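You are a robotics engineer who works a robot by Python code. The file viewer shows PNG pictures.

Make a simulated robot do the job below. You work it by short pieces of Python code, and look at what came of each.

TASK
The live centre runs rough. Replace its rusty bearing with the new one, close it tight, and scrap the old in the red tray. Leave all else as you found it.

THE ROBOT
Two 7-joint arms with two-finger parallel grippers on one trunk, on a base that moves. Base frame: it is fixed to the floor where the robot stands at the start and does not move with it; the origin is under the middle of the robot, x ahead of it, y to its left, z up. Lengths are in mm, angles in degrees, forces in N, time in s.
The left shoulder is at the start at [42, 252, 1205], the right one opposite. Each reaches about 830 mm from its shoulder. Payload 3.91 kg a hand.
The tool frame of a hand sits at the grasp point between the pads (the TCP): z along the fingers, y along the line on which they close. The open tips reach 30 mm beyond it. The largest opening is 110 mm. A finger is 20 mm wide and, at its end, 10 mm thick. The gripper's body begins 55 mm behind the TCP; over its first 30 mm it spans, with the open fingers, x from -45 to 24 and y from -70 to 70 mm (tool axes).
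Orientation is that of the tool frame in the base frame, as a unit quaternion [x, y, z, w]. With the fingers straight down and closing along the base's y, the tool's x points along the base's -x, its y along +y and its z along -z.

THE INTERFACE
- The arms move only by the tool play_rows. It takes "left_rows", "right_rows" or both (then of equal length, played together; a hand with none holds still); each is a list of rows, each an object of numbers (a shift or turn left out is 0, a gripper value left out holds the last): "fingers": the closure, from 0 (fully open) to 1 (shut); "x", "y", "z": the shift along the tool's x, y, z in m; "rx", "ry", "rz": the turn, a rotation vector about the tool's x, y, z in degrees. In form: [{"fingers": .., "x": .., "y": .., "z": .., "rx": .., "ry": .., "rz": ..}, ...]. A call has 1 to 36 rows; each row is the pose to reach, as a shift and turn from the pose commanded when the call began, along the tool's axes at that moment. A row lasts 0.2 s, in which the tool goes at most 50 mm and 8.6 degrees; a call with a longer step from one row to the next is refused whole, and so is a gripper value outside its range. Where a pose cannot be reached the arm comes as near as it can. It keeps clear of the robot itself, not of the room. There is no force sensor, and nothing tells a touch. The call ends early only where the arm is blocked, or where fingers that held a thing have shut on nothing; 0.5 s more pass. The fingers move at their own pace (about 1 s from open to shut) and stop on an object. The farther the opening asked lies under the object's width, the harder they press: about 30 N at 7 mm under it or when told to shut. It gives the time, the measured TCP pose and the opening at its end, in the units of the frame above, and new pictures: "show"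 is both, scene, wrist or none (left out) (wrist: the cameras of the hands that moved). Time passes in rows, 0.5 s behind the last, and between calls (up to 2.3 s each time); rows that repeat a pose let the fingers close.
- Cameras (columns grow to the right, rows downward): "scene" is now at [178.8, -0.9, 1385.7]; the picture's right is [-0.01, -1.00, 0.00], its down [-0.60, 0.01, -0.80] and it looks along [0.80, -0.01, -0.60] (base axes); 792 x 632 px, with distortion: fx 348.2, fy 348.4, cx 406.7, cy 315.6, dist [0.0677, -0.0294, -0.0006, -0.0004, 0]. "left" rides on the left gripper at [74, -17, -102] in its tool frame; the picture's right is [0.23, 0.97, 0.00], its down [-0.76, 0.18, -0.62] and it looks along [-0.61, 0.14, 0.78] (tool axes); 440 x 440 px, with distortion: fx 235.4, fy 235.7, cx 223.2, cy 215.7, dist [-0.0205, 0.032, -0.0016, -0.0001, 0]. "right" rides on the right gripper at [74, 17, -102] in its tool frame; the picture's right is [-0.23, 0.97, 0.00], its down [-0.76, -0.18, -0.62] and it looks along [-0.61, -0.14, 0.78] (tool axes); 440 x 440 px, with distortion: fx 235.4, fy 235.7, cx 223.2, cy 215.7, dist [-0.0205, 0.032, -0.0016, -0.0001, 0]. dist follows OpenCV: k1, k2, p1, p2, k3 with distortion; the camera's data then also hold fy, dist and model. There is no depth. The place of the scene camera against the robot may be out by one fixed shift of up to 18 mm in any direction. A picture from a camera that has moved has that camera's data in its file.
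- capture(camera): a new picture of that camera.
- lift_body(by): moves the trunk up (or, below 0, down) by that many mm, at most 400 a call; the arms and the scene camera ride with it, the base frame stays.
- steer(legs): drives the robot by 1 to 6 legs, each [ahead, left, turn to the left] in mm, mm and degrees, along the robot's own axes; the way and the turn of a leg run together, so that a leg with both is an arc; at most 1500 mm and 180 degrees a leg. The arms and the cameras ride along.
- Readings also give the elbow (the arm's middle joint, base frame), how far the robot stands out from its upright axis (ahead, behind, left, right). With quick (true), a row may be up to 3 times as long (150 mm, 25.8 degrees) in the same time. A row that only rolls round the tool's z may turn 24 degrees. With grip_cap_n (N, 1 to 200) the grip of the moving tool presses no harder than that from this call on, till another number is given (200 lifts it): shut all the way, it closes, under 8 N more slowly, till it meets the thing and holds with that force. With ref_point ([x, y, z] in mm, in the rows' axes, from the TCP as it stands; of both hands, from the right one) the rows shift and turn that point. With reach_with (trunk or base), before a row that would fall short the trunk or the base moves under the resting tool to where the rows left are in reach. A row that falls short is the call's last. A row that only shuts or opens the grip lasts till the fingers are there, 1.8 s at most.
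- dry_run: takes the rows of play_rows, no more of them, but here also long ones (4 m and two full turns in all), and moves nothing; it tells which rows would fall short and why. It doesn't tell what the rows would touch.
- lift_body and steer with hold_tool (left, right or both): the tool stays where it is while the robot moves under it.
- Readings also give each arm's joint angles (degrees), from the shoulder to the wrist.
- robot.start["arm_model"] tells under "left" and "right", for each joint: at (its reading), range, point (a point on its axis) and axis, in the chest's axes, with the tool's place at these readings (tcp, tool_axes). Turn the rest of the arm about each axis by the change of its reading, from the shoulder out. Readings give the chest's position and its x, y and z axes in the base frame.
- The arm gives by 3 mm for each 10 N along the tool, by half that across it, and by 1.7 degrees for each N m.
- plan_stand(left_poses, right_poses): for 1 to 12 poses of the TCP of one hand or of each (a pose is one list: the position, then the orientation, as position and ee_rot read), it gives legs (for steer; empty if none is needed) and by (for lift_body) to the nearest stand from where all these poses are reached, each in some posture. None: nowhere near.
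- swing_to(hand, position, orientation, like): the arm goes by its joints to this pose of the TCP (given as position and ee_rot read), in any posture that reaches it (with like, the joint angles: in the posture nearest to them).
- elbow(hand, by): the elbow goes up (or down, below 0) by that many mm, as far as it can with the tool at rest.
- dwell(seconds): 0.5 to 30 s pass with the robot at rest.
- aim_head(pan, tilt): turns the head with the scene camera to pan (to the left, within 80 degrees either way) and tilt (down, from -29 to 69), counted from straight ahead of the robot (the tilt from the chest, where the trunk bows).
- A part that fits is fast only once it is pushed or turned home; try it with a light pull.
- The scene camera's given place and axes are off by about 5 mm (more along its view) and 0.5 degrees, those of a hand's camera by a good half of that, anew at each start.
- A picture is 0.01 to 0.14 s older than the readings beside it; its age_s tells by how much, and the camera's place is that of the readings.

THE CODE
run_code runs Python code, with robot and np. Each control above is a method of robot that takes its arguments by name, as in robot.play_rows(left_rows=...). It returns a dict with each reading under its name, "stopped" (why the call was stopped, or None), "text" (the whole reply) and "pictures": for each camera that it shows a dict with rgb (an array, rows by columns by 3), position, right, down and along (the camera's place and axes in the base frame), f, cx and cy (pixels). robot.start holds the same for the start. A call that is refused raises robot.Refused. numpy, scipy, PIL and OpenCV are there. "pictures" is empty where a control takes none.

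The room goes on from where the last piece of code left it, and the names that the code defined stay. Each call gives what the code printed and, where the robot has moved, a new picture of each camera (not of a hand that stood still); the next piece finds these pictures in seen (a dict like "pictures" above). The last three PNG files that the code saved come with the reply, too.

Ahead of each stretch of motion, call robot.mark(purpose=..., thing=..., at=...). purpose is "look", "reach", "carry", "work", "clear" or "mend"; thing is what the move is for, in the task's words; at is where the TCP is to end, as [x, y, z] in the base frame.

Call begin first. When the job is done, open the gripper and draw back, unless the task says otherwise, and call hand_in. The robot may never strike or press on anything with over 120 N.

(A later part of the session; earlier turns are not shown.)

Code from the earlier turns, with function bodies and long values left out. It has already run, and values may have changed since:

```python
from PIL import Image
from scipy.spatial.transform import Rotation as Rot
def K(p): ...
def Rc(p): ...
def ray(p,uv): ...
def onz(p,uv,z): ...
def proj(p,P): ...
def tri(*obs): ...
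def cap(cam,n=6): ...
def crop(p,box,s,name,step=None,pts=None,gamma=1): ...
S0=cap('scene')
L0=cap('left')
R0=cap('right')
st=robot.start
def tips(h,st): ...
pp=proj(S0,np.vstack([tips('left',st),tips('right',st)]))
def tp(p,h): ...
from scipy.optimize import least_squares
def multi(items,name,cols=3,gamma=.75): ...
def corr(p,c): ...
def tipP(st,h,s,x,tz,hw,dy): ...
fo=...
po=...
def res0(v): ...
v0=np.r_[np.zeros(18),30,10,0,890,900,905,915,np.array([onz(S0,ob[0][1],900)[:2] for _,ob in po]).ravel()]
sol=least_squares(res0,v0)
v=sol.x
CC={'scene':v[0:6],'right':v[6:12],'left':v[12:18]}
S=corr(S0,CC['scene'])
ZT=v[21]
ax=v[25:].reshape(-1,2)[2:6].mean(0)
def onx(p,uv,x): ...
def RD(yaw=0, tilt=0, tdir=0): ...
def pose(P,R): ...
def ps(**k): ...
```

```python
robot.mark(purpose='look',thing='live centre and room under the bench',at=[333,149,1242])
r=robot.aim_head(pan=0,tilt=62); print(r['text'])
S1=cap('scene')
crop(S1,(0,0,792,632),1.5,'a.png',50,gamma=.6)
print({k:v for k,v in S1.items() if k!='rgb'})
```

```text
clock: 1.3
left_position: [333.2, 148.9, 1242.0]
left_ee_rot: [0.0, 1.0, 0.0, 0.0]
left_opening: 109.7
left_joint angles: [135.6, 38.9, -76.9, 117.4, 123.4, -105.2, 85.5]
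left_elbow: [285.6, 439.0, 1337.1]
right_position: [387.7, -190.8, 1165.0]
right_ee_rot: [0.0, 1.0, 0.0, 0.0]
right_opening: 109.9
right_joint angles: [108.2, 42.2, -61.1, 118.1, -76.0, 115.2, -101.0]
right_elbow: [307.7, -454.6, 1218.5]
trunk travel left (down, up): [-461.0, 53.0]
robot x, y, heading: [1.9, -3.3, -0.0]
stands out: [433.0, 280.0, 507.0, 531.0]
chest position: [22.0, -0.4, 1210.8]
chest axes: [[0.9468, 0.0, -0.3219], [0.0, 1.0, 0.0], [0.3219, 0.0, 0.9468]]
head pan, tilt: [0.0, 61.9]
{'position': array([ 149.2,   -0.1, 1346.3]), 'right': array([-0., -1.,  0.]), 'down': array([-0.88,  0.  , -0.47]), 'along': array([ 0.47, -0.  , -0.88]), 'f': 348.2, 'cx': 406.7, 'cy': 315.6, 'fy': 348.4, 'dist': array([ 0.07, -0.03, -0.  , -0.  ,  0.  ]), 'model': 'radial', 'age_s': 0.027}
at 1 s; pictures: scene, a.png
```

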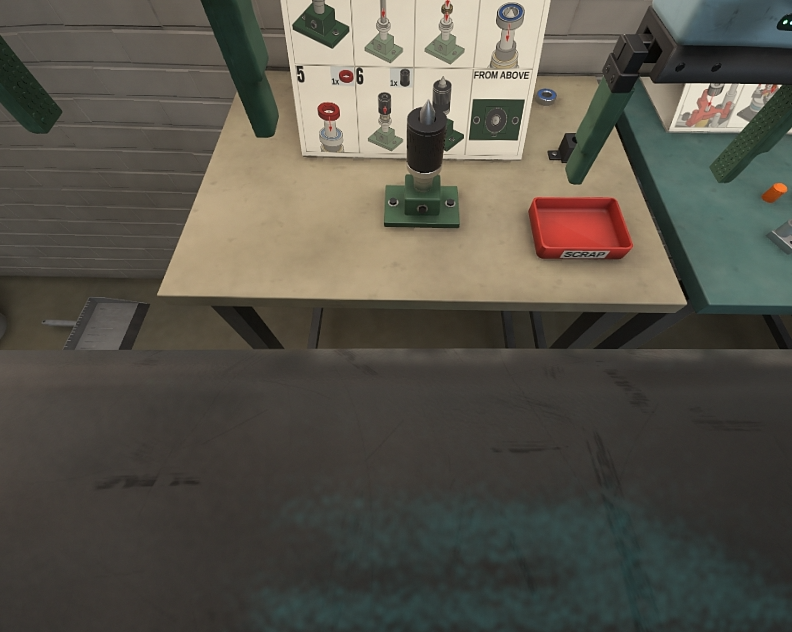

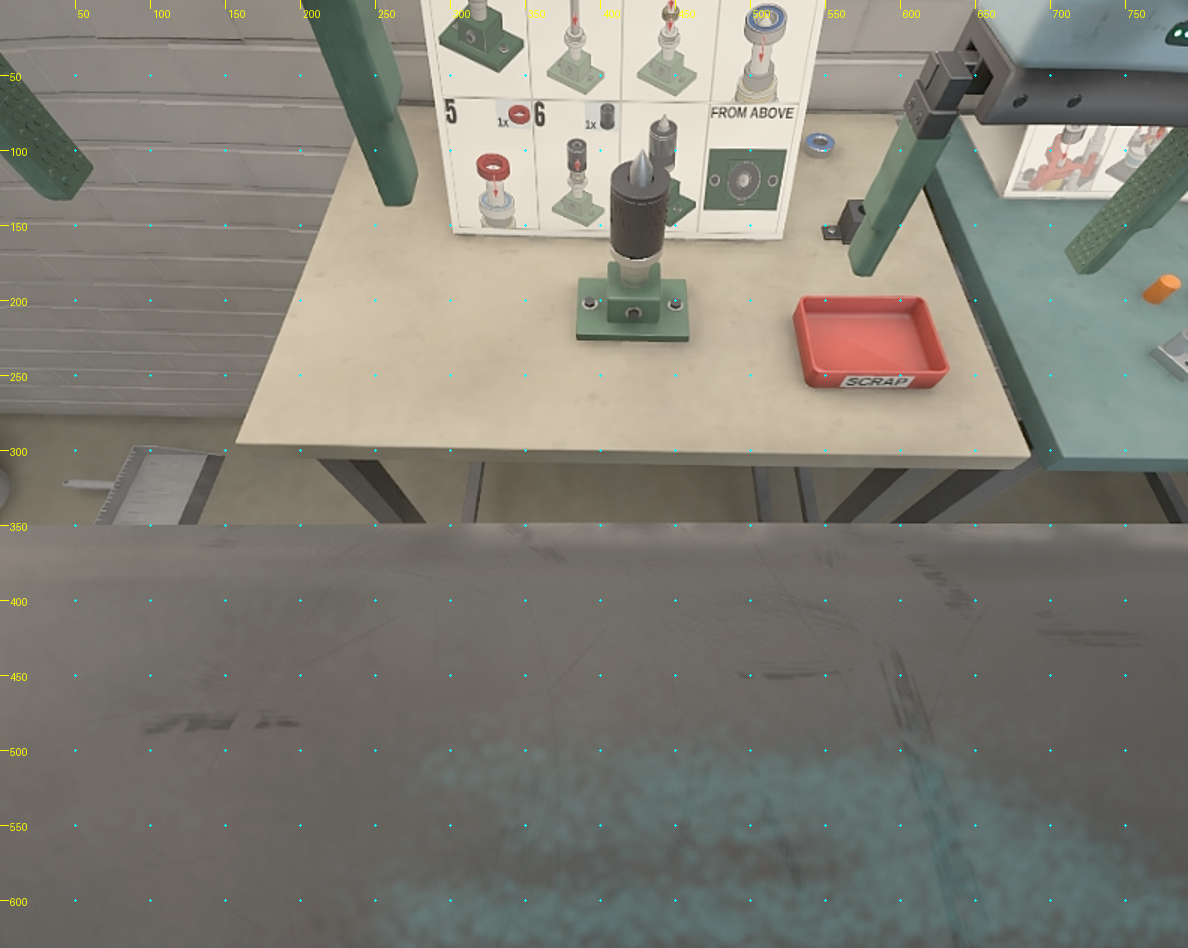

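```python
for x in (440,460,480):
    print(x,[onx(S,uv,x)[1:] for uv in [(192,509),(215,509),(597+22,512),(640,512)]])
print([onz(S,uv,0) for uv in [(297,510),(306,510),(517,512),(526,512),(538,615),(285,590)]])
Sb=corr(S1,CC['scene']); print('chart2',onz(Sb,(669,132),ZT),onz(Sb,(643,81),ZT), onx(S,(646,183),880))
AM=robot.start['arm_model']
def fk(h,q):
    m=AM[h];R=np.eye(3);t=np.zeros(3);pts=[]
    for i in range(7):
        a=np.array(m['axis'][i]);a/=np.linalg.norm(a);p=np.array(m['point'][i]);pts.append(R@p+t)
        Ri=Rot.from_rotvec(a*np.radians(q[i]-m['at'][i])).as_matrix()
        t=R@(p-Ri@p)+t;R=R@Ri
    return R@np.array(m['tcp'])+t,R@np.array(m['tool_axes']).T,np.array(pts)
def ik(h,P,R,q0,cp,cR):
    Pc=cR.T@(np.array(P)-cp);Rt=cR.T@R.as_matrix();rg=np.array(AM[h]['range'])
    q0=np.clip(q0,rg[:,0]+.01,rg[:,1]-.01)
    def f(q):
        p,r,_=fk(h,q); return np.r_[p-Pc,3*np.degrees(Rot.from_matrix(Rt.T@r).as_rotvec()),.02*(q-q0)]
    s=least_squares(f,q0,bounds=(rg[:,0],rg[:,1]))
    return s.x,np.linalg.norm(s.fun[:6]),cR@fk(h,s.x)[2][3]+cp
cR=np.array(st['chest axes']).T;cp0=np.array(st['chest position'])
for dx,dy in((200,-15),(240,-15),(270,-15)):
    print('dx',dx)
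    cp=cp0+[dx,dy,0]
    for h,P,R in [('left',[605,-20,1035],RD(0)),('left',[605,-20,1140],RD(0)),('right',[605,-20,1130],RD(45)),('right',[605,-20,1035],RD(45)),('right',[540,-280,925],RD(45)),('right',[620,-160,912],RD(45)),('right',[921,-295,912],RD(60)),('right',[921,-295,912],RD(30,15,30))]:
        q,e,el=ik(h,P,R,np.array(st[h+'_joint angles']),cp,cR);print(h,P,q.round(),round(e,1),el.round())
```

```text
440 [array([330.74, 806.39]), array([297.09, 804.36]), array([-340.05,  781.84]), array([-373.33,  782.32])]
460 [array([354.86, 763.23]), array([318.67, 761.05]), array([-366.57,  736.83]), array([-402.37,  737.35])]
480 [array([378.97, 720.07]), array([340.24, 717.74]), array([-393.09,  691.82]), array([-431.4 ,  692.37])]
[array([800.14, 396.19,   0.  ]), array([799.38, 362.98,   0.  ]), array([ 785.08, -422.46,    0.  ]), array([ 785.21, -455.94,    0.  ]), array([ 493.21, -405.59,    0.  ]), array([563.04, 375.49,   0.  ])]
chart2 [ 810.41 -524.22  878.72] [ 987.4  -525.83  878.72] [ 880.   -466.54 1167.98]
dx 200
left [605, -20, 1035] [116.  14. -94. 103.  96. -86.  89.] 0.0 [ 569.  286. 1244.]
left [605, -20, 1140] [126.  13. -88.  99. 107. -94.  86.] 0.0 [ 557.  284. 1302.]
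right [605, -20, 1130] [ 109.   12.  -70.  101.  -86.  110. -136.] 0.0 [ 572. -308. 1214.]
right [605, -20, 1035] [ 101.   14.  -78.  104.  -95.  102. -136.] 0.0 [ 568. -320. 1164.]
right [540, -280, 925] [  84.   64.  -81.  133. -107.   87. -157.] 0.0 [ 399. -554. 1137.]
right [620, -160, 912] [  89.   38.  -84.  112. -107.   90. -151.] 0.0 [ 507. -447. 1111.]
right [921, -295, 912] [ 120.   19. -142.   66.  -90.   39. -172.] 103.6 [ 560. -358. 1244.]
right [921, -295, 912] [ 106.   26. -109.   52.  -90.   52. -172.] 43.9 [ 551. -389. 1178.]
dx 240
left [605, -20, 1035] [116.  14. -94. 111.  96. -86.  96.] 0.0 [ 609.  288. 1245.]
left [605, -20, 1140] [127.  14. -87. 106. 109. -92.  93.] 0.0 [ 594.  288. 1308.]
right [605, -20, 1130] [ 108.   12.  -69.  108.  -84.  110. -128.] 0.0 [ 612. -309. 1211.]
right [605, -20, 1035] [ 100.   14.  -77.  112.  -94.  103. -129.] 0.0 [ 608. -321. 1159.]
right [540, -280, 925] [  83.   68.  -82.  140. -109.   87. -152.] 0.0 [ 421. -564. 1140.]
right [620, -160, 912] [  87.   40.  -85.  121. -108.   91. -145.] 0.0 [ 538. -457. 1107.]
right [921, -295, 912] [ 122.   22. -141.   73.  -90.   42. -172.] 89.1 [ 593. -376. 1255.]
right [921, -295, 912] [ 106.   31. -108.   61.  -90.   55. -172.] 27.7 [ 579. -417. 1183.]
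dx 270
left [605, -20, 1035] [116.  14. -93. 116.  96. -85. 102.] 0.0 [ 639.  286. 1246.]
left [605, -20, 1140] [128.  14. -86. 112. 110. -91.  99.] 0.0 [ 623.  288. 1314.]
right [605, -20, 1130] [ 108.   11.  -68.  114.  -82.  110. -122.] 0.0 [ 643. -306. 1210.]
right [605, -20, 1035] [  99.   14.  -77.  117.  -94.  103. -123.] 0.0 [ 637. -319. 1155.]
right [540, -280, 925] [  84.   69.  -86.  144. -109.   86. -150.] 6.8 [ 443. -568. 1145.]
right [620, -160, 912] [  86.   41.  -85.  126. -110.   92. -141.] 0.0 [ 562. -463. 1103.]
right [921, -295, 912] [ 124.   25. -141.   79.  -90.   44. -172.] 78.9 [ 616. -390. 1263.]
right [921, -295, 912] [ 107.   36. -107.   68.  -90.   56. -172.] 16.8 [ 598. -438. 1185.]
at 1 s; pictures: none, as the robot has not moved
```

```python
for dx,dy in((220,-20),(250,-20),(270,-20)):
    print('dx',dx)
    cp=cp0+[dx,dy,0]
    for h,P,R in [('right',[605,-20,1120],RD(-180)),('right',[605,-20,1035],RD(-180)),('right',[550,-270,925],RD(-200)),('right',[620,-160,912],RD(-180)),('right',[921,-295,912],RD(90)),('right',[921,-295,1000],RD(90)),('right',[921,-295,912],RD(70,15,70)),('right',[921,-295,912],RD(45,15,45))]:
        q0=np.array(st[h+'_joint angles']);q0[6]=90
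        q,e,el=ik(h,P,R,q0,cp,cR);print(h,P,q.round(),round(e,1),el.round())
```

```text
dx 220
right [605, -20, 1120] [108.  12. -71. 105. -86. 108.  93.] 0.0 [ 593. -312. 1211.]
right [605, -20, 1035] [100.  13. -77. 108. -95. 103.  93.] 0.0 [ 588. -321. 1158.]
right [550, -270, 925] [  81.   62.  -78.  135. -108.   90.   91.] 0.0 [ 425. -552. 1124.]
right [620, -160, 912] [  86.   38.  -82.  116. -109.   92.   77.] 0.0 [ 522. -453. 1098.]
right [921, -295, 912] [  99.    7.  -79.   11. -101.   78.   94.] 17.3 [ 591. -284. 1152.]
right [921, -295, 1000] [ 107.    7.  -80.   11. -100.   87.   94.] 12.0 [ 595. -284. 1197.]
right [921, -295, 912] [ 97.  11. -73.  11. -92.  75. 107.] 9.0 [ 588. -308. 1148.]
right [921, -295, 912] [ 95.  17. -74.  26. -97.  72. 141.] 0.1 [ 581. -343. 1137.]
dx 250
right [605, -20, 1120] [108.  12. -71. 110. -84. 108.  99.] 0.0 [ 623. -312. 1210.]
right [605, -20, 1035] [ 99.  13. -77. 113. -95. 104.  98.] 0.0 [ 618. -320. 1155.]
right [550, -270, 925] [  79.   64.  -78.  140. -110.   90.   95.] 0.0 [ 443. -559. 1125.]
right [620, -160, 912] [  84.   39.  -82.  122. -110.   93.   81.] 0.0 [ 545. -459. 1094.]
right [921, -295, 912] [  98.   13.  -80.   24. -101.   83.  100.] 0.1 [ 616. -320. 1145.]
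right [921, -295, 1000] [ 104.   18.  -79.   33. -101.   92.  105.] 0.0 [ 616. -345. 1185.]
right [921, -295, 912] [ 93.  23. -72.  37. -95.  78. 120.] 0.0 [ 599. -376. 1128.]
right [921, -295, 912] [  91.   28.  -70.   49. -103.   74.  153.] 0.0 [ 587. -401. 1118.]
dx 270
right [605, -20, 1120] [108.  11. -70. 113. -82. 108. 103.] 0.0 [ 643. -310. 1211.]
right [605, -20, 1035] [ 99.  13. -77. 117. -94. 104. 102.] 0.0 [ 638. -318. 1153.]
right [550, -270, 925] [  79.   66.  -79.  144. -111.   90.   97.] 0.5 [ 456. -563. 1126.]
right [620, -160, 912] [  84.   40.  -82.  126. -111.   94.   84.] 0.0 [ 561. -463. 1091.]
right [921, -295, 912] [  95.   22.  -78.   42. -103.   85.  109.] 0.0 [ 623. -369. 1136.]
right [921, -295, 1000] [ 102.   24.  -77.   47. -102.   94.  112.] 0.0 [ 625. -382. 1176.]
right [921, -295, 912] [ 91.  29. -70.  49. -97.  78. 126.] 0.0 [ 604. -408. 1119.]
right [921, -295, 912] [  88.   32.  -68.   58. -105.   76.  157.] 0.0 [ 593. -424. 1109.]
at 1 s; pictures: none, as the robot has not moved
```

```python
robot.mark(purpose='reach',thing='live centre',at=[588,129,1242])
r=robot.aim_head(pan=0,tilt=38)
r=robot.steer(legs=[[255,-20,0]]); print(r['text']); cur=r
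S2=cap('scene');L2=cap('left');R2=cap('right')
crop(S2,(0,0,792,632),1.5,'a.png',50,gamma=.8)
multi([(L2,(0,0,440,440),1.5,50),(R2,(0,0,440,440),1.5,50)],'b.png')
```

```text
clock: 4.8
left_position: [587.2, 129.6, 1242.2]
left_ee_rot: [-0.001, 1.0, 0.0, -0.001]
left_opening: 109.7
left_joint angles: [135.6, 38.9, -76.9, 117.4, 123.4, -105.2, 85.5]
left_elbow: [537.8, 418.1, 1336.2]
right_position: [641.3, -211.9, 1163.5]
right_ee_rot: [-0.001, 1.0, 0.0, 0.0]
right_opening: 109.9
right_joint angles: [108.2, 42.2, -61.1, 118.1, -76.0, 115.2, -101.0]
right_elbow: [560.5, -475.9, 1217.1]
trunk travel left (down, up): [-461.0, 53.0]
robot x, y, heading: [254.4, -18.9, -0.0]
stands out: [434.0, 280.0, 507.0, 531.0]
chest position: [277.7, -19.3, 1210.5]
chest axes: [[0.9465, 0.001, -0.3227], [-0.001, 1.0, 0.0001], [0.3227, 0.0002, 0.9465]]
head pan, tilt: [0.0, 38.0]
at 5 s; pictures: scene, right, left, a.png, b.png
```

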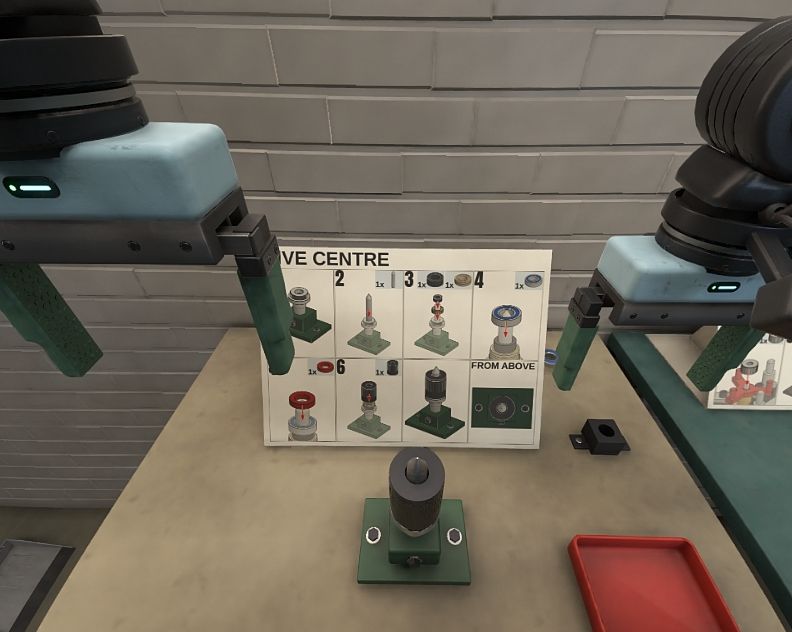

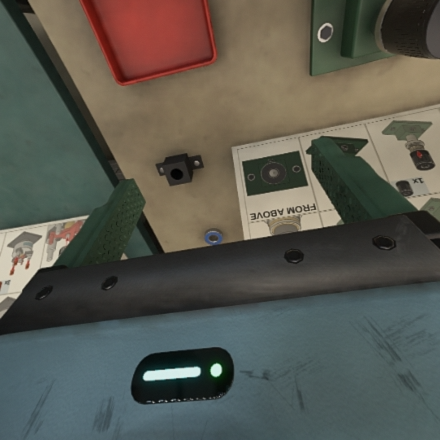

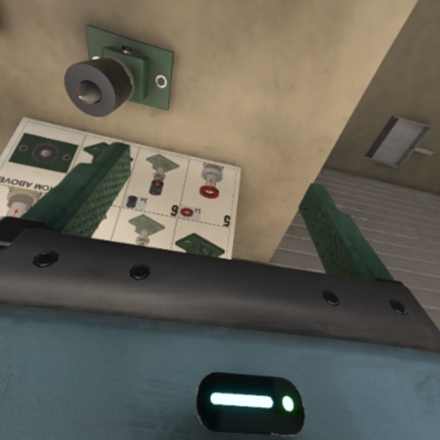

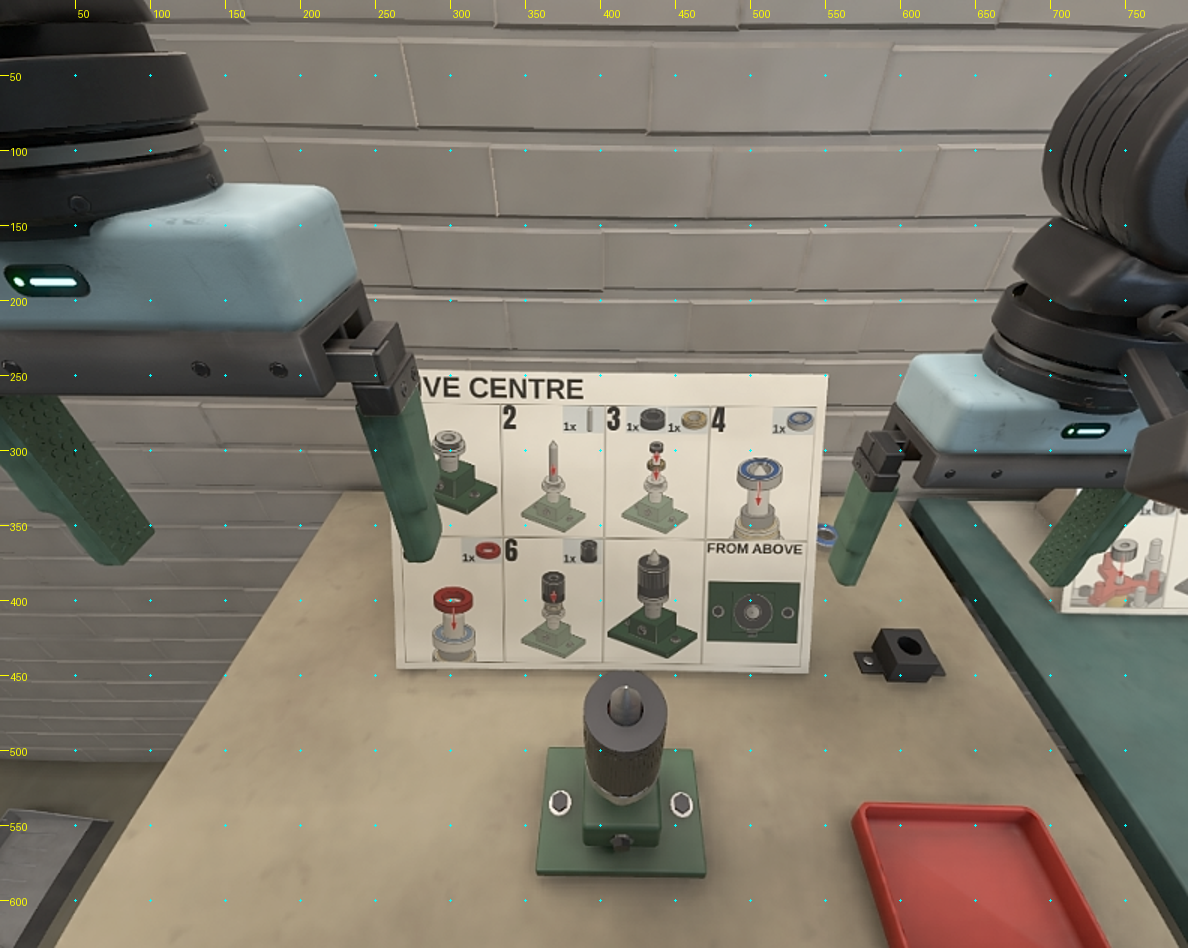

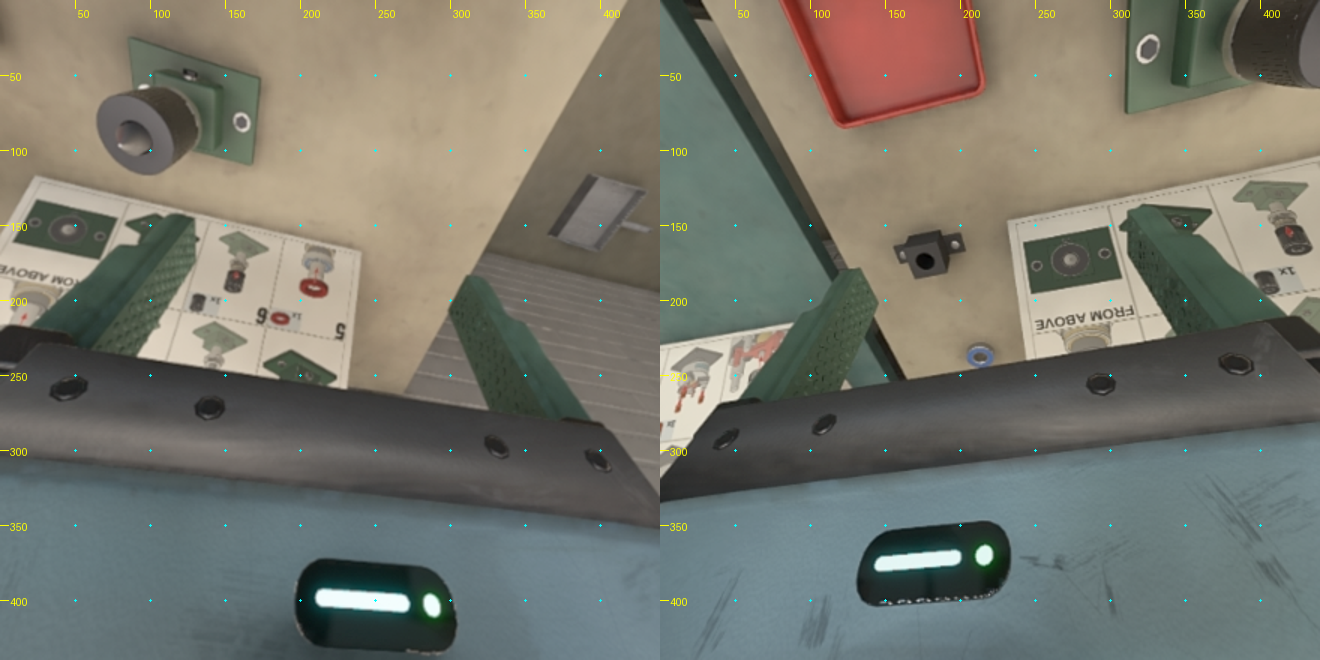

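```python
crop(S2,(350,438,480,592),8,'a.png',10,gamma=.7)
multi([(L2,(55,15,180,125),6,10),(R2,(300,0,425,110),6,10),(R2,(150,135,275,245),6,10),(S2,(525,345,650,455),6,10)],'b.png',2)
crop(S2,(255,240,560,455),4.5,'c.png',20)
```

```text
at 5 s; pictures: a.png, b.png, c.png
```

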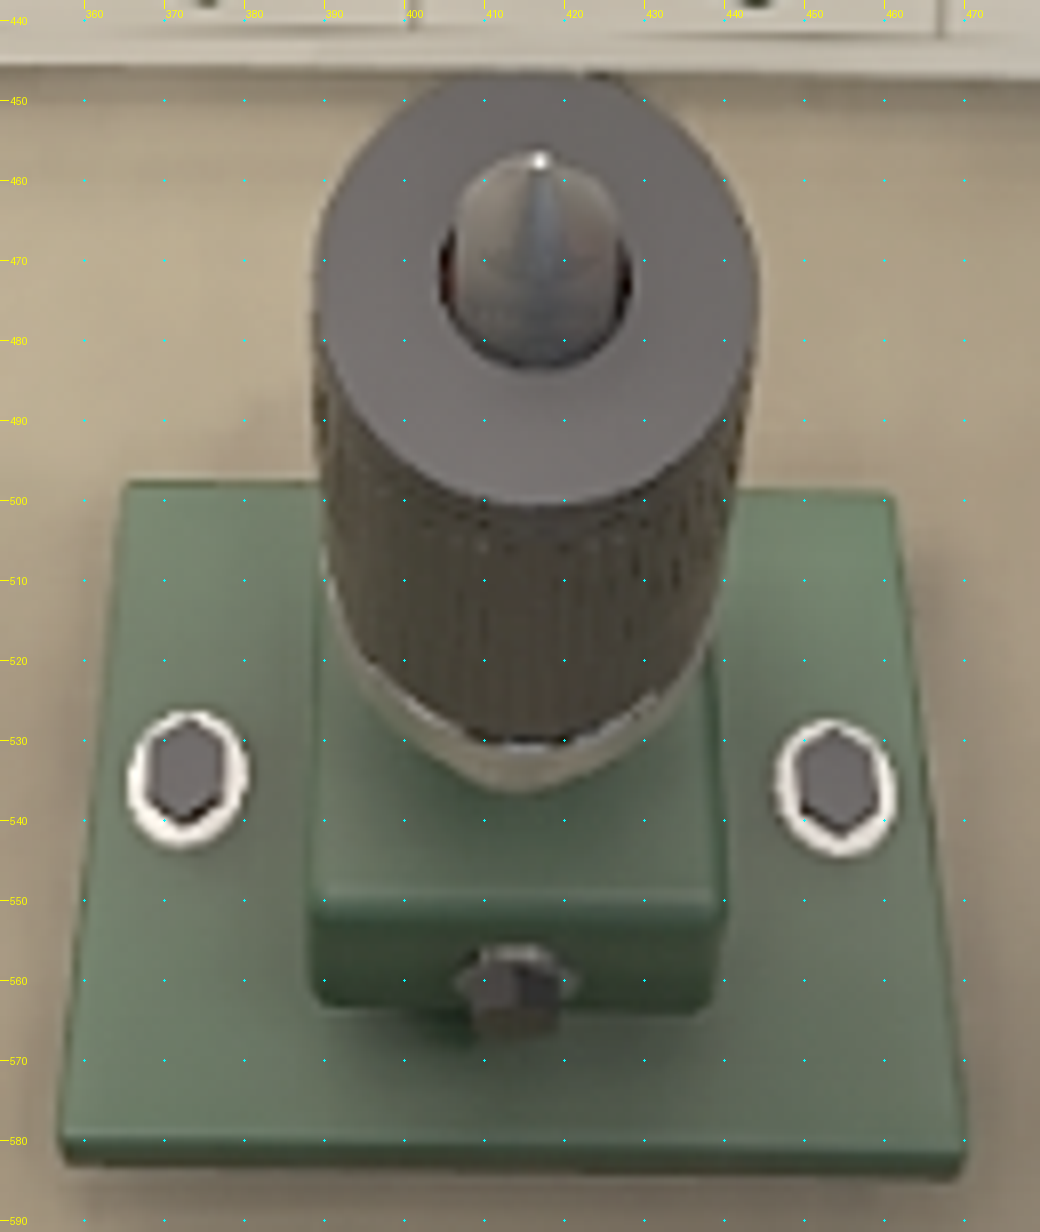

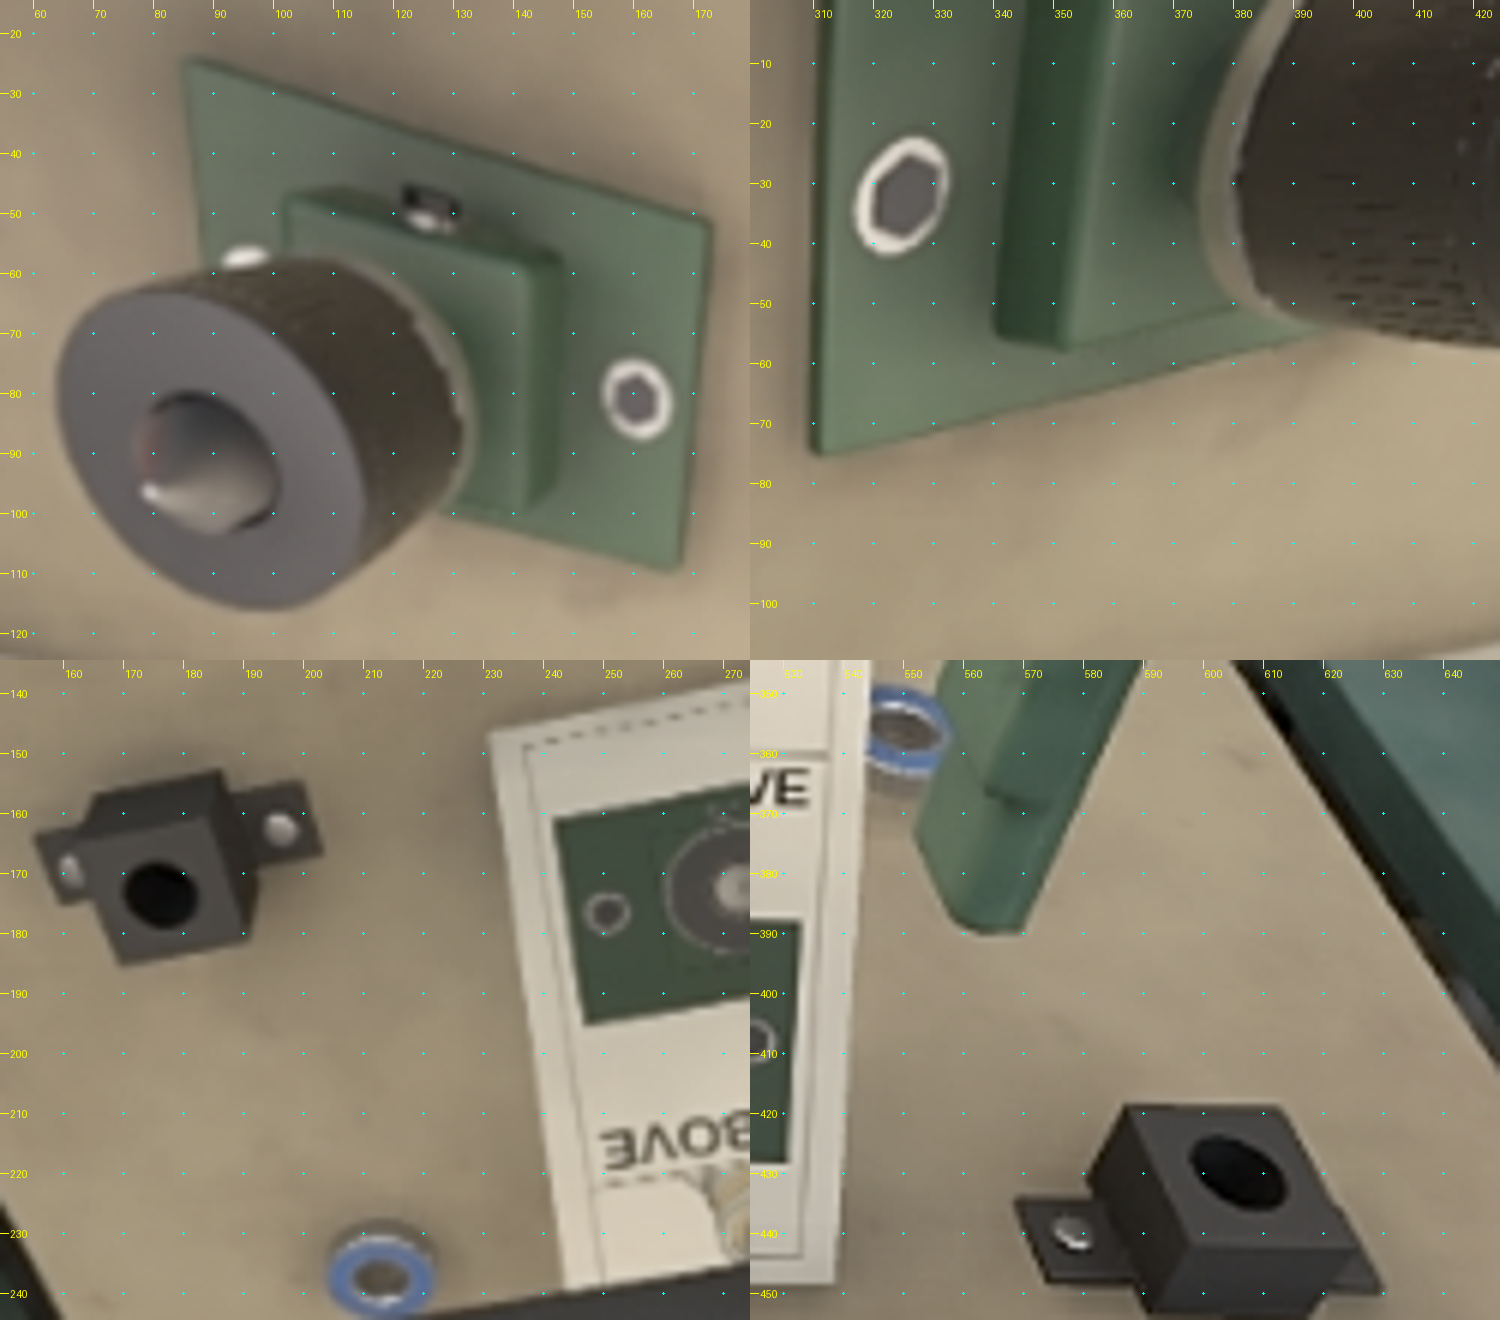

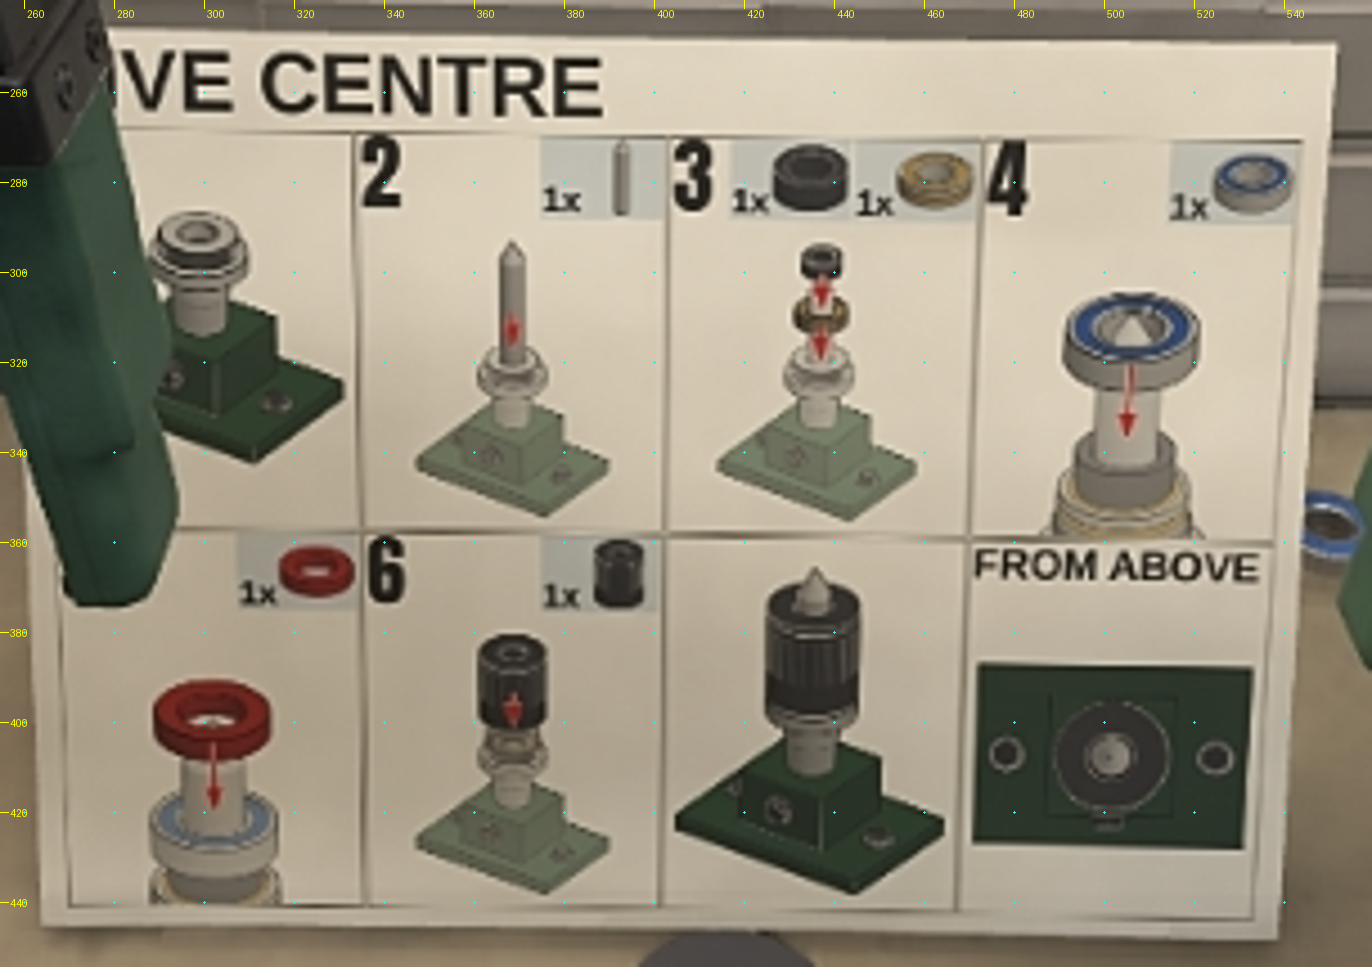

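```python
V={'S0':('scene',S0),'L0':('left',L0),'R0':('right',R0),'S2':('scene',S2),'L2':('left',L2),'R2':('right',R2)}
PAR=dict(c_scene=CC['scene'].copy(),c_left=CC['left'].copy(),c_right=CC['right'].copy(),fing=np.array([29.5,9.7,.5]),
 ax=np.array([605.,-20]),plate=np.array([44.,65,892,-.8,50]),zt=np.array([880.]),tabR=np.array([411.,-417]),tabL=np.array([423.,380]),
 tipz=np.array([1069.]),cap=np.array([1041.,27.5]),chR=np.array([736.,-218,882]),hole=np.array([745.,-310,910]),nb=np.array([921.,-295,892]),chT=np.array([885.,-218,1160]))
for k in V: PAR['v_'+k]=np.zeros(6)
def pl(P,sx,sy,w=False):
    a,b,z,th,wy=P['plate'];th=np.radians(th);x,y=sx*a,sy*(wy if w else b)
    return np.array([P['ax'][0]+x*np.cos(th)-y*np.sin(th),P['ax'][1]+x*np.sin(th)+y*np.cos(th),z+(1.5 if w else 0)])
PT={'FR':lambda P:pl(P,-1,-1),'FL':lambda P:pl(P,-1,1),'BR':lambda P:pl(P,1,-1),'BL':lambda P:pl(P,1,1),'wL':lambda P:pl(P,0,1,1),'wR':lambda P:pl(P,0,-1,1),
'tabR':lambda P:np.r_[P['tabR'],P['zt']],'tabL':lambda P:np.r_[P['tabL'],P['zt']],'tip':lambda P:np.r_[P['ax'],P['tipz']],'chR':lambda P:P['chR'],'hole':lambda P:P['hole'],'nb':lambda P:P['nb'],'chT':lambda P:P['chT']}
OB={'S0':dict(tabR=(711.7,501.6),tabL=(130,498.3),FR=(456,405.7),BR=(451.2,368.7),FL=(381.5,405.3),BL=(384.3,368.3),wL=(390.6,384.8),wR=(445.5,385.1),tip=(421,307.5),chR=(507.5,343.6),hole=(554.7,328.5),nb=(520.6,291.3),chT=(515,196.7)),
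'R0':dict(tabR=(95.5,138.5),FR=(301,180),BR=(301,216.5),wR=(309,199.4)),
'L0':dict(tabL=(319,157.5),FL=(153.3,184.5),BL=(151.5,214.5),wL=(145.2,200.2)),
'S2':dict(FL=(356.8,579.7),FR=(470.4,581.3),BL=(365.2,497.6),BR=(461.1,499),wL=(373,534.8),wR=(453.9,535.9),tip=(417,457.3),chR=(538.6,448.3),hole=(605.8,430),nb=(549.5,356),chT=(551.7,249.3)),
'L2':dict(FR=(84.7,23.8),FL=(173,52),BL=(167.3,110),wL=(160.7,80.9),tip=(79.4,96.7)),
'R2':dict(BR=(311.7,75.5),wR=(324.7,32),chR=(230.8,146.6),hole=(176.2,173.7),nb=(212.9,237.6))}
CI=[('S2',lambda P:(P['ax'],P['cap'][0],P['cap'][1]),[(388.5,474),(444.5,474),(416,500.7),(416,446.2),(400,451),(434,452)]),
('L2',lambda P:(P['ax'],P['cap'][0],P['cap'][1]),[(63.8,80),(97,116.2),(115.3,97),(70,99.7),(80,110.3),(100,69.7),(69,68)])]
FO=[({'S':'S0','R':'R0','L':'L0'}[c],st,h,s,x,uv) for c,h,s,x,uv in fo]
def camv(P,k): return corr(corr(V[k][1],P['c_'+V[k][0]]),P['v_'+k])
def BA(extra=None):
    for k in V: PAR.setdefault('v_'+k,np.zeros(6))
    ks=list(PAR);ix=np.cumsum([0]+[len(PAR[k]) for k in ks])
    un=lambda v:{k:v[ix[i]:ix[i+1]] for i,k in enumerate(ks)}
    def f(v):
        P=un(v);C={k:camv(P,k) for k in V}
        r=[P['c_scene']/[10,10,10,.5,.5,.5],P['c_left']/[3,3,3,.3,.3,.3],P['c_right']/[3,3,3,.3,.3,.3],(P['fing']-[30,10,0])/[1,.5,.5],[(P['nb'][2]-P['zt'][0]-12)/1.5,(P['chR'][2]-P['zt'][0]-2)/2]]
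        r+=[P['v_'+k]/[.7,.7,.7,.1,.1,.1] for k in V]
        for c,s_,h,s,x,uv in FO:
            cc=C[c] if V[c][0]!=h else corr(V[c][1],P['c_'+h])
            r.append((proj(cc,tipP(s_,h,s,x,*P['fing']))[0]-uv)/(.5 if V[c][0]==h else 1.2))
        for k,o in OB.items():
            r.append((proj(C[k],[PT[n](P) for n in o])-np.array(list(o.values()))).ravel()/.5)
        for k,g,uvs in CI:
            c,z,rad=g(P)
            r.append([(np.linalg.norm(onz(C[k],uv,z)[:2]-c)-rad)/.5 for uv in uvs])
        if extra: r+=extra(P,C)
        return np.concatenate(r)
    s=least_squares(f,np.concatenate([PAR[k] for k in ks]),loss='soft_l1')
    PAR.update(un(s.x));sd=un(np.sqrt(np.diag(np.linalg.pinv(s.jac.T@s.jac))))
    print('cost',s.cost,len(s.fun)-len(s.x))
    for k in ks: print(k,PAR[k],'' if k[:2]=='v_' else sd[k])
BA()
```

```text
cost 21.267522162725477 100
c_scene [-12.62   8.34   1.63  -0.1    0.65  -0.18] [0.93 1.22 1.1  0.16 0.14 0.11]
c_left [-0.41 -2.91  5.13 -0.2   0.11  0.18] [0.53 0.77 1.21 0.15 0.16 0.14]
c_right [ 2.92  2.42  0.21 -0.02 -0.02 -0.31] [0.61 0.84 1.19 0.19 0.19 0.13]
fing [29.67  9.59  0.72] [1.02 0.14 0.35]
ax [606.27 -20.69] [1.08 0.58]
plate [ 44.17  64.26 890.88  -0.89  49.82] [0.24 0.3  2.03 0.19 0.35]
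zt [880.6] [3.81]
tabR [ 409.69 -415.08] [1.55 3.03]
tabL [422.2  378.59] [1.79 2.85]
tipz [1067.57] [1.59]
cap [1041.97   27.36] [1.65 0.22]
chR [ 727.53 -215.25  884.33] [2.04 1.27 3.36]
hole [ 740.03 -311.24  915.8 ] [2.41 1.96 3.54]
nb [ 918.39 -294.07  892.37] [4.11 2.18 3.96]
chT [ 879.02 -218.21 1143.3 ] [7.82 3.26 3.95]
v_S0 [ 0.16  0.04  0.19 -0.    0.01 -0.04] 
v_L0 [ 0.07  0.18 -0.19 -0.04  0.02 -0.04] 
v_R0 [-0.16 -0.19 -0.17  0.03 -0.04  0.02] 
v_S2 [-0.2  -0.01 -0.18 -0.    0.01  0.03] 
v_L2 [ 0.16 -0.02  0.15  0.01  0.02 -0.01] 
v_R2 [-0.1  -0.03  0.05 -0.01  0.01 -0.04]
at 5 s; pictures: none, as the robot has not moved
```

```python
CMD={'left':[np.array([587.7,129.3,1241.8]),0.,0.],'right':[np.array([642.0,-211.1,1164.0]),0.,0.]}  # position, yaw, closure
LOG={'left':[],'right':[]}
def clo(w): return float(np.clip(1-w/110,0,1))
def path(h,wps,vmax=35,wmax=8.4,n=None,blend=True):
    # wps: (P,yaw,closure[,vmax]); rounded corners, eased ends
    s=np.r_[CMD[h][0],CMD[h][1],CMD[h][2]];K_=[s];T=[0]
    for w in wps:
        e=np.r_[w[0],K_[-1][3] if w[1] is None else w[1],K_[-1][4] if w[2] is None else w[2]];vm=w[3] if len(w)>3 else vmax
        T.append(T[-1]+max(np.linalg.norm(e[:3]-K_[-1][:3])/vm,abs(e[3]-K_[-1][3])/wmax,1e-3));K_.append(e)
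    K_=np.array(K_);T=np.array(T)
    N=n or int(np.ceil(T[-1]+1))
    w=np.ones(N)
    if N>2: w[0]=w[-1]=.5
    t=np.cumsum(w)/w.sum()*T[-1]
    return np.array([np.interp(t,T,K_[:,j]) for j in range(5)]).T
def torows(h,S_):
    P0,y0,_=CMD[h];R0_=RD(y0).as_matrix();out=[]
    for s in S_:
        d=R0_.T@(s[:3]-P0)/1000
        out.append(dict(x=float(d[0]),y=float(d[1]),z=float(d[2]),rz=float(-(s[3]-y0)),fingers=float(s[4])))
    return out
def yawof(q,near):
    M=Rot.from_quat(q).as_matrix();y=np.degrees(np.arctan2(-M[0,1],M[1,1]));return y+360*round((near-y)/360)
def rep(r,hs):
    print('t',r['clock'],'stopped:',r['stopped'],'chest',r['chest position'])
    for h in hs:
        M=Rot.from_quat(r[h+'_ee_rot']).as_matrix()
        print(h,r[h+'_position'],'err',np.array(r[h+'_position'])-CMD[h][0],'yaw %.1f (cmd %.1f)'%(yawof(r[h+'_ee_rot'],CMD[h][1]),CMD[h][1]),'lean',np.degrees(M[:2,2]),'open',r[h+'_opening'],'q',r[h+'_joint angles'])
def play(dry=False,kw={},**S_):
    global cur
    a={h+'_rows':torows(h,s) for h,s in S_.items()}
    if dry: print([len(s) for s in S_.values()],robot.dry_run(**a)['text']);return
    r=robot.play_rows(**a,**kw);cur=r
    for h,s in S_.items():
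        CMD[h]=[np.array(s[-1][:3]),float(s[-1][3]),float(s[-1][4])];LOG[h].append(np.array(r[h+'_position'])-CMD[h][0])
    rep(r,S_)
    extra=[l for l in r['text'].split('\n') if not l.startswith(('clock','left_','right_','trunk','robot x','stands','chest','head'))]
    if extra: print(extra)
    return r
AX=np.array([606.2,-20.7])
Lp=path('left',[([*AX,1108],-250,clo(85))])
Rp=path('right',[([610,-260,1130],-180,clo(70))],n=len(Lp))
play(dry=True,left=Lp,right=Rp)
```

```text
[31, 31] every row is in reach
at 5 s; pictures: scene
```

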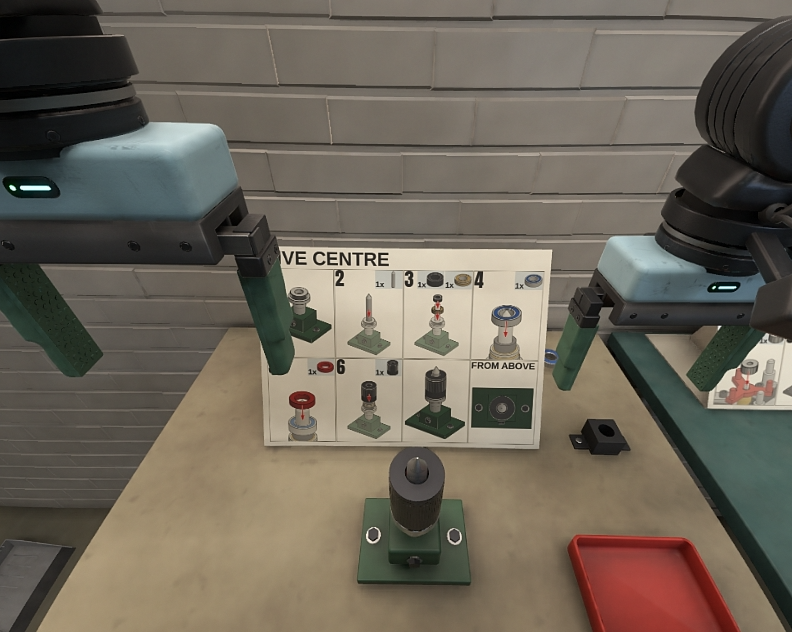

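```python
Lp=path('left',[([*AX,1100],-250,clo(85))])
Rp=path('right',[([610,-260,1130],-180,clo(70))],n=len(Lp))
robot.mark(purpose='reach',thing='cap of the live centre',at=[606,-21,1030])
play(left=Lp,right=Rp); st3=cur
S3=cap('scene');L3=cap('left');R3=cap('right')
def C_(p,cam): return corr(p,PAR['c_'+cam])
def circ(c,z,r,n=36): 
    a=np.linspace(0,2*np.pi,n,endpoint=False);return np.c_[c[0]+r*np.cos(a),c[1]+r*np.sin(a),np.full(n,z)]
mod=np.vstack([circ(PAR['ax'],*PAR['cap']),[PT[n](PAR) for n in PT]])
crop(L3,(100,0,340,240),5,'a.png',10,proj(C_(L3,'left'),mod),gamma=.75)
```

```text
t 11.4 stopped: None chest [276.6, -19.5, 1210.8]
left [604.3, -20.9, 1101.5] err [-1.9 -0.2  1.5] yaw -250.0 (cmd -250.0) lean [-0.25  0.04] open 85.8 q [113.4, 13.6, -78.9, 111.5, 98.8, -99.6, -150.9]
right [608.8, -261.0, 1129.6] err [-1.2 -1.  -0.4] yaw -179.9 (cmd -180.0) lean [0.11 0.11] open 70.9 q [134.2, 58.2, -95.7, 128.3, -69.7, 94.1, 70.1]
["left joints allow a turn about the tool's z of: [20.0, -350.0]", "right joints allow a turn about the tool's z of: [100.0, -240.0]"]
at 11 s; pictures: scene, right, left, a.png
```

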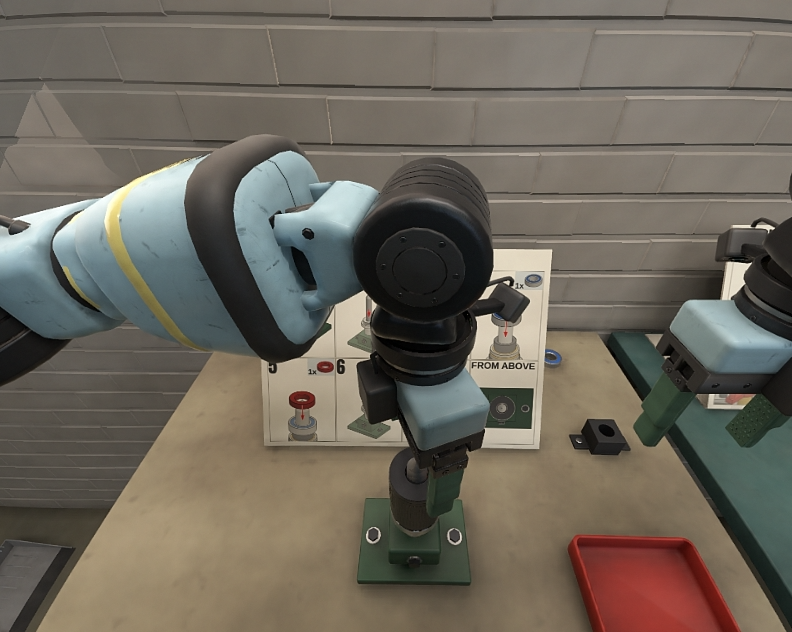

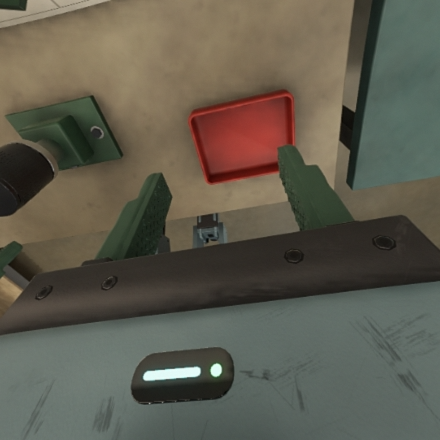

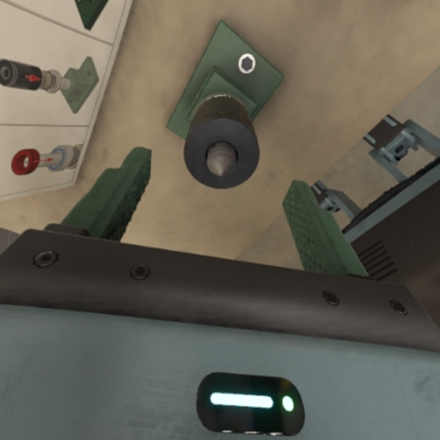

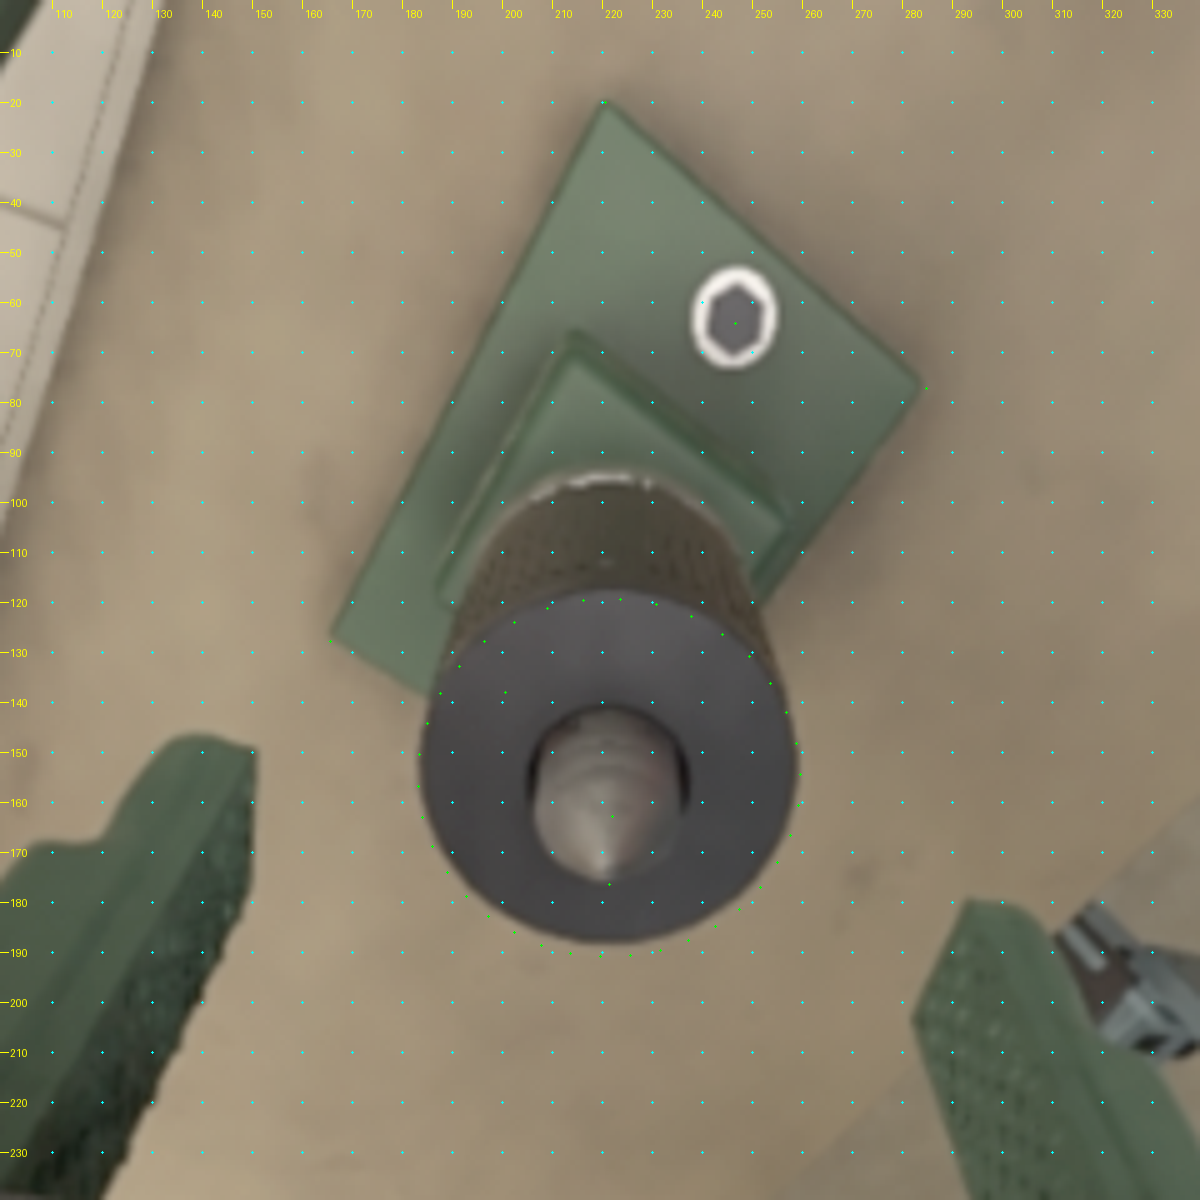

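```python
V['L3']=('left',L3)
OB['L3']=dict(BR=(220.6,19.6),FR=(284.3,76.3),BL=(165.3,126.8),wR=(246.4,62.9),tip=(220.3,175))
capc=lambda P:(P['ax'],P['cap'][0],P['cap'][1])
CI.append(('L3',capc,[(183.3,152),(259.3,152),(221,117.3),(221,188.6),(194,178),(248.5,177.6)]))
FO+=[('L3',st3,'left',-1,1,(151.2,149)),('L3',st3,'left',1,1,(293.2,179)),('L3',st3,'left',1,-1,(281.8,203.5))]
multi([(R3,(0,85,135,220),6,10,proj(C_(R3,'right'),mod)),(R3,(140,130,310,210),5,10),(S3,(535,340,575,375),16,5,proj(C_(S3,'scene'),circ(PAR['nb'],PAR['nb'][2],21)))],'a.png',2)
BA()
def truetool(k,s_):
    h=V[k][0];a=corr(V[k][1],PAR['c_'+h]);b=camv(PAR,k)
    D=Rc(b)@Rc(a).T
    return b['position']+D@(np.array(s_[h+'_position'])-a['position']),D@Rot.from_quat(s_[h+'_ee_rot']).as_matrix()
print(truetool('L3',st3))
```

```text
cost 46.82608319224223 122
c_scene [-12.59   8.38   1.68  -0.1    0.66  -0.18] [0.92 1.21 1.06 0.15 0.13 0.11]
c_left [ 0.34 -2.34  4.26 -0.21  0.07  0.12] [0.5  0.77 1.2  0.13 0.14 0.13]
c_right [ 3.03  2.29  0.38 -0.04 -0.06 -0.32] [0.59 0.79 1.12 0.18 0.18 0.13]
fing [29.69  9.66  0.65] [1.   0.15 0.3 ]
ax [606.55 -20.87] [0.63 0.48]
plate [ 44.18  64.3  890.45  -0.91  49.95] [0.21 0.26 1.72 0.17 0.31]
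zt [880.03] [3.58]
tabR [ 409.86 -415.67] [1.48 2.87]
tabL [422.47 378.99] [1.67 2.63]
tipz [1067.54] [1.35]
cap [1041.3    27.41] [1.36 0.19]
chR [ 727.88 -215.6   883.88] [1.78 1.16 3.16]
hole [ 740.32 -311.63  915.49] [2.2  1.84 3.36]
nb [ 919.08 -294.61  891.81] [3.77 2.02 3.72]
chT [ 879.29 -218.49 1143.18] [7.61 3.19 3.83]
v_S0 [ 0.1   0.02  0.14 -0.01  0.01 -0.04] 
v_L0 [ 0.02  0.05 -0.11 -0.01  0.01 -0.04] 
v_R0 [-0.17 -0.21 -0.16  0.03 -0.04  0.02] 
v_S2 [-0.14  0.01 -0.13  0.    0.01  0.03] 
v_L2 [ 0.17 -0.15  0.34 -0.    0.03 -0.  ] 
v_R2 [-0.14 -0.01  0.09 -0.02  0.   -0.05] 
v_L3 [-0.26  0.41 -0.13 -0.02 -0.01  0.  ] 
(array([ 604.38,  -20.52, 1101.89]), array([[ 0.34, -0.94, -0.  ],
       [-0.94, -0.34,  0.  ],
       [-0.  ,  0.  , -1.  ]]))
at 11 s; pictures: a.png
```

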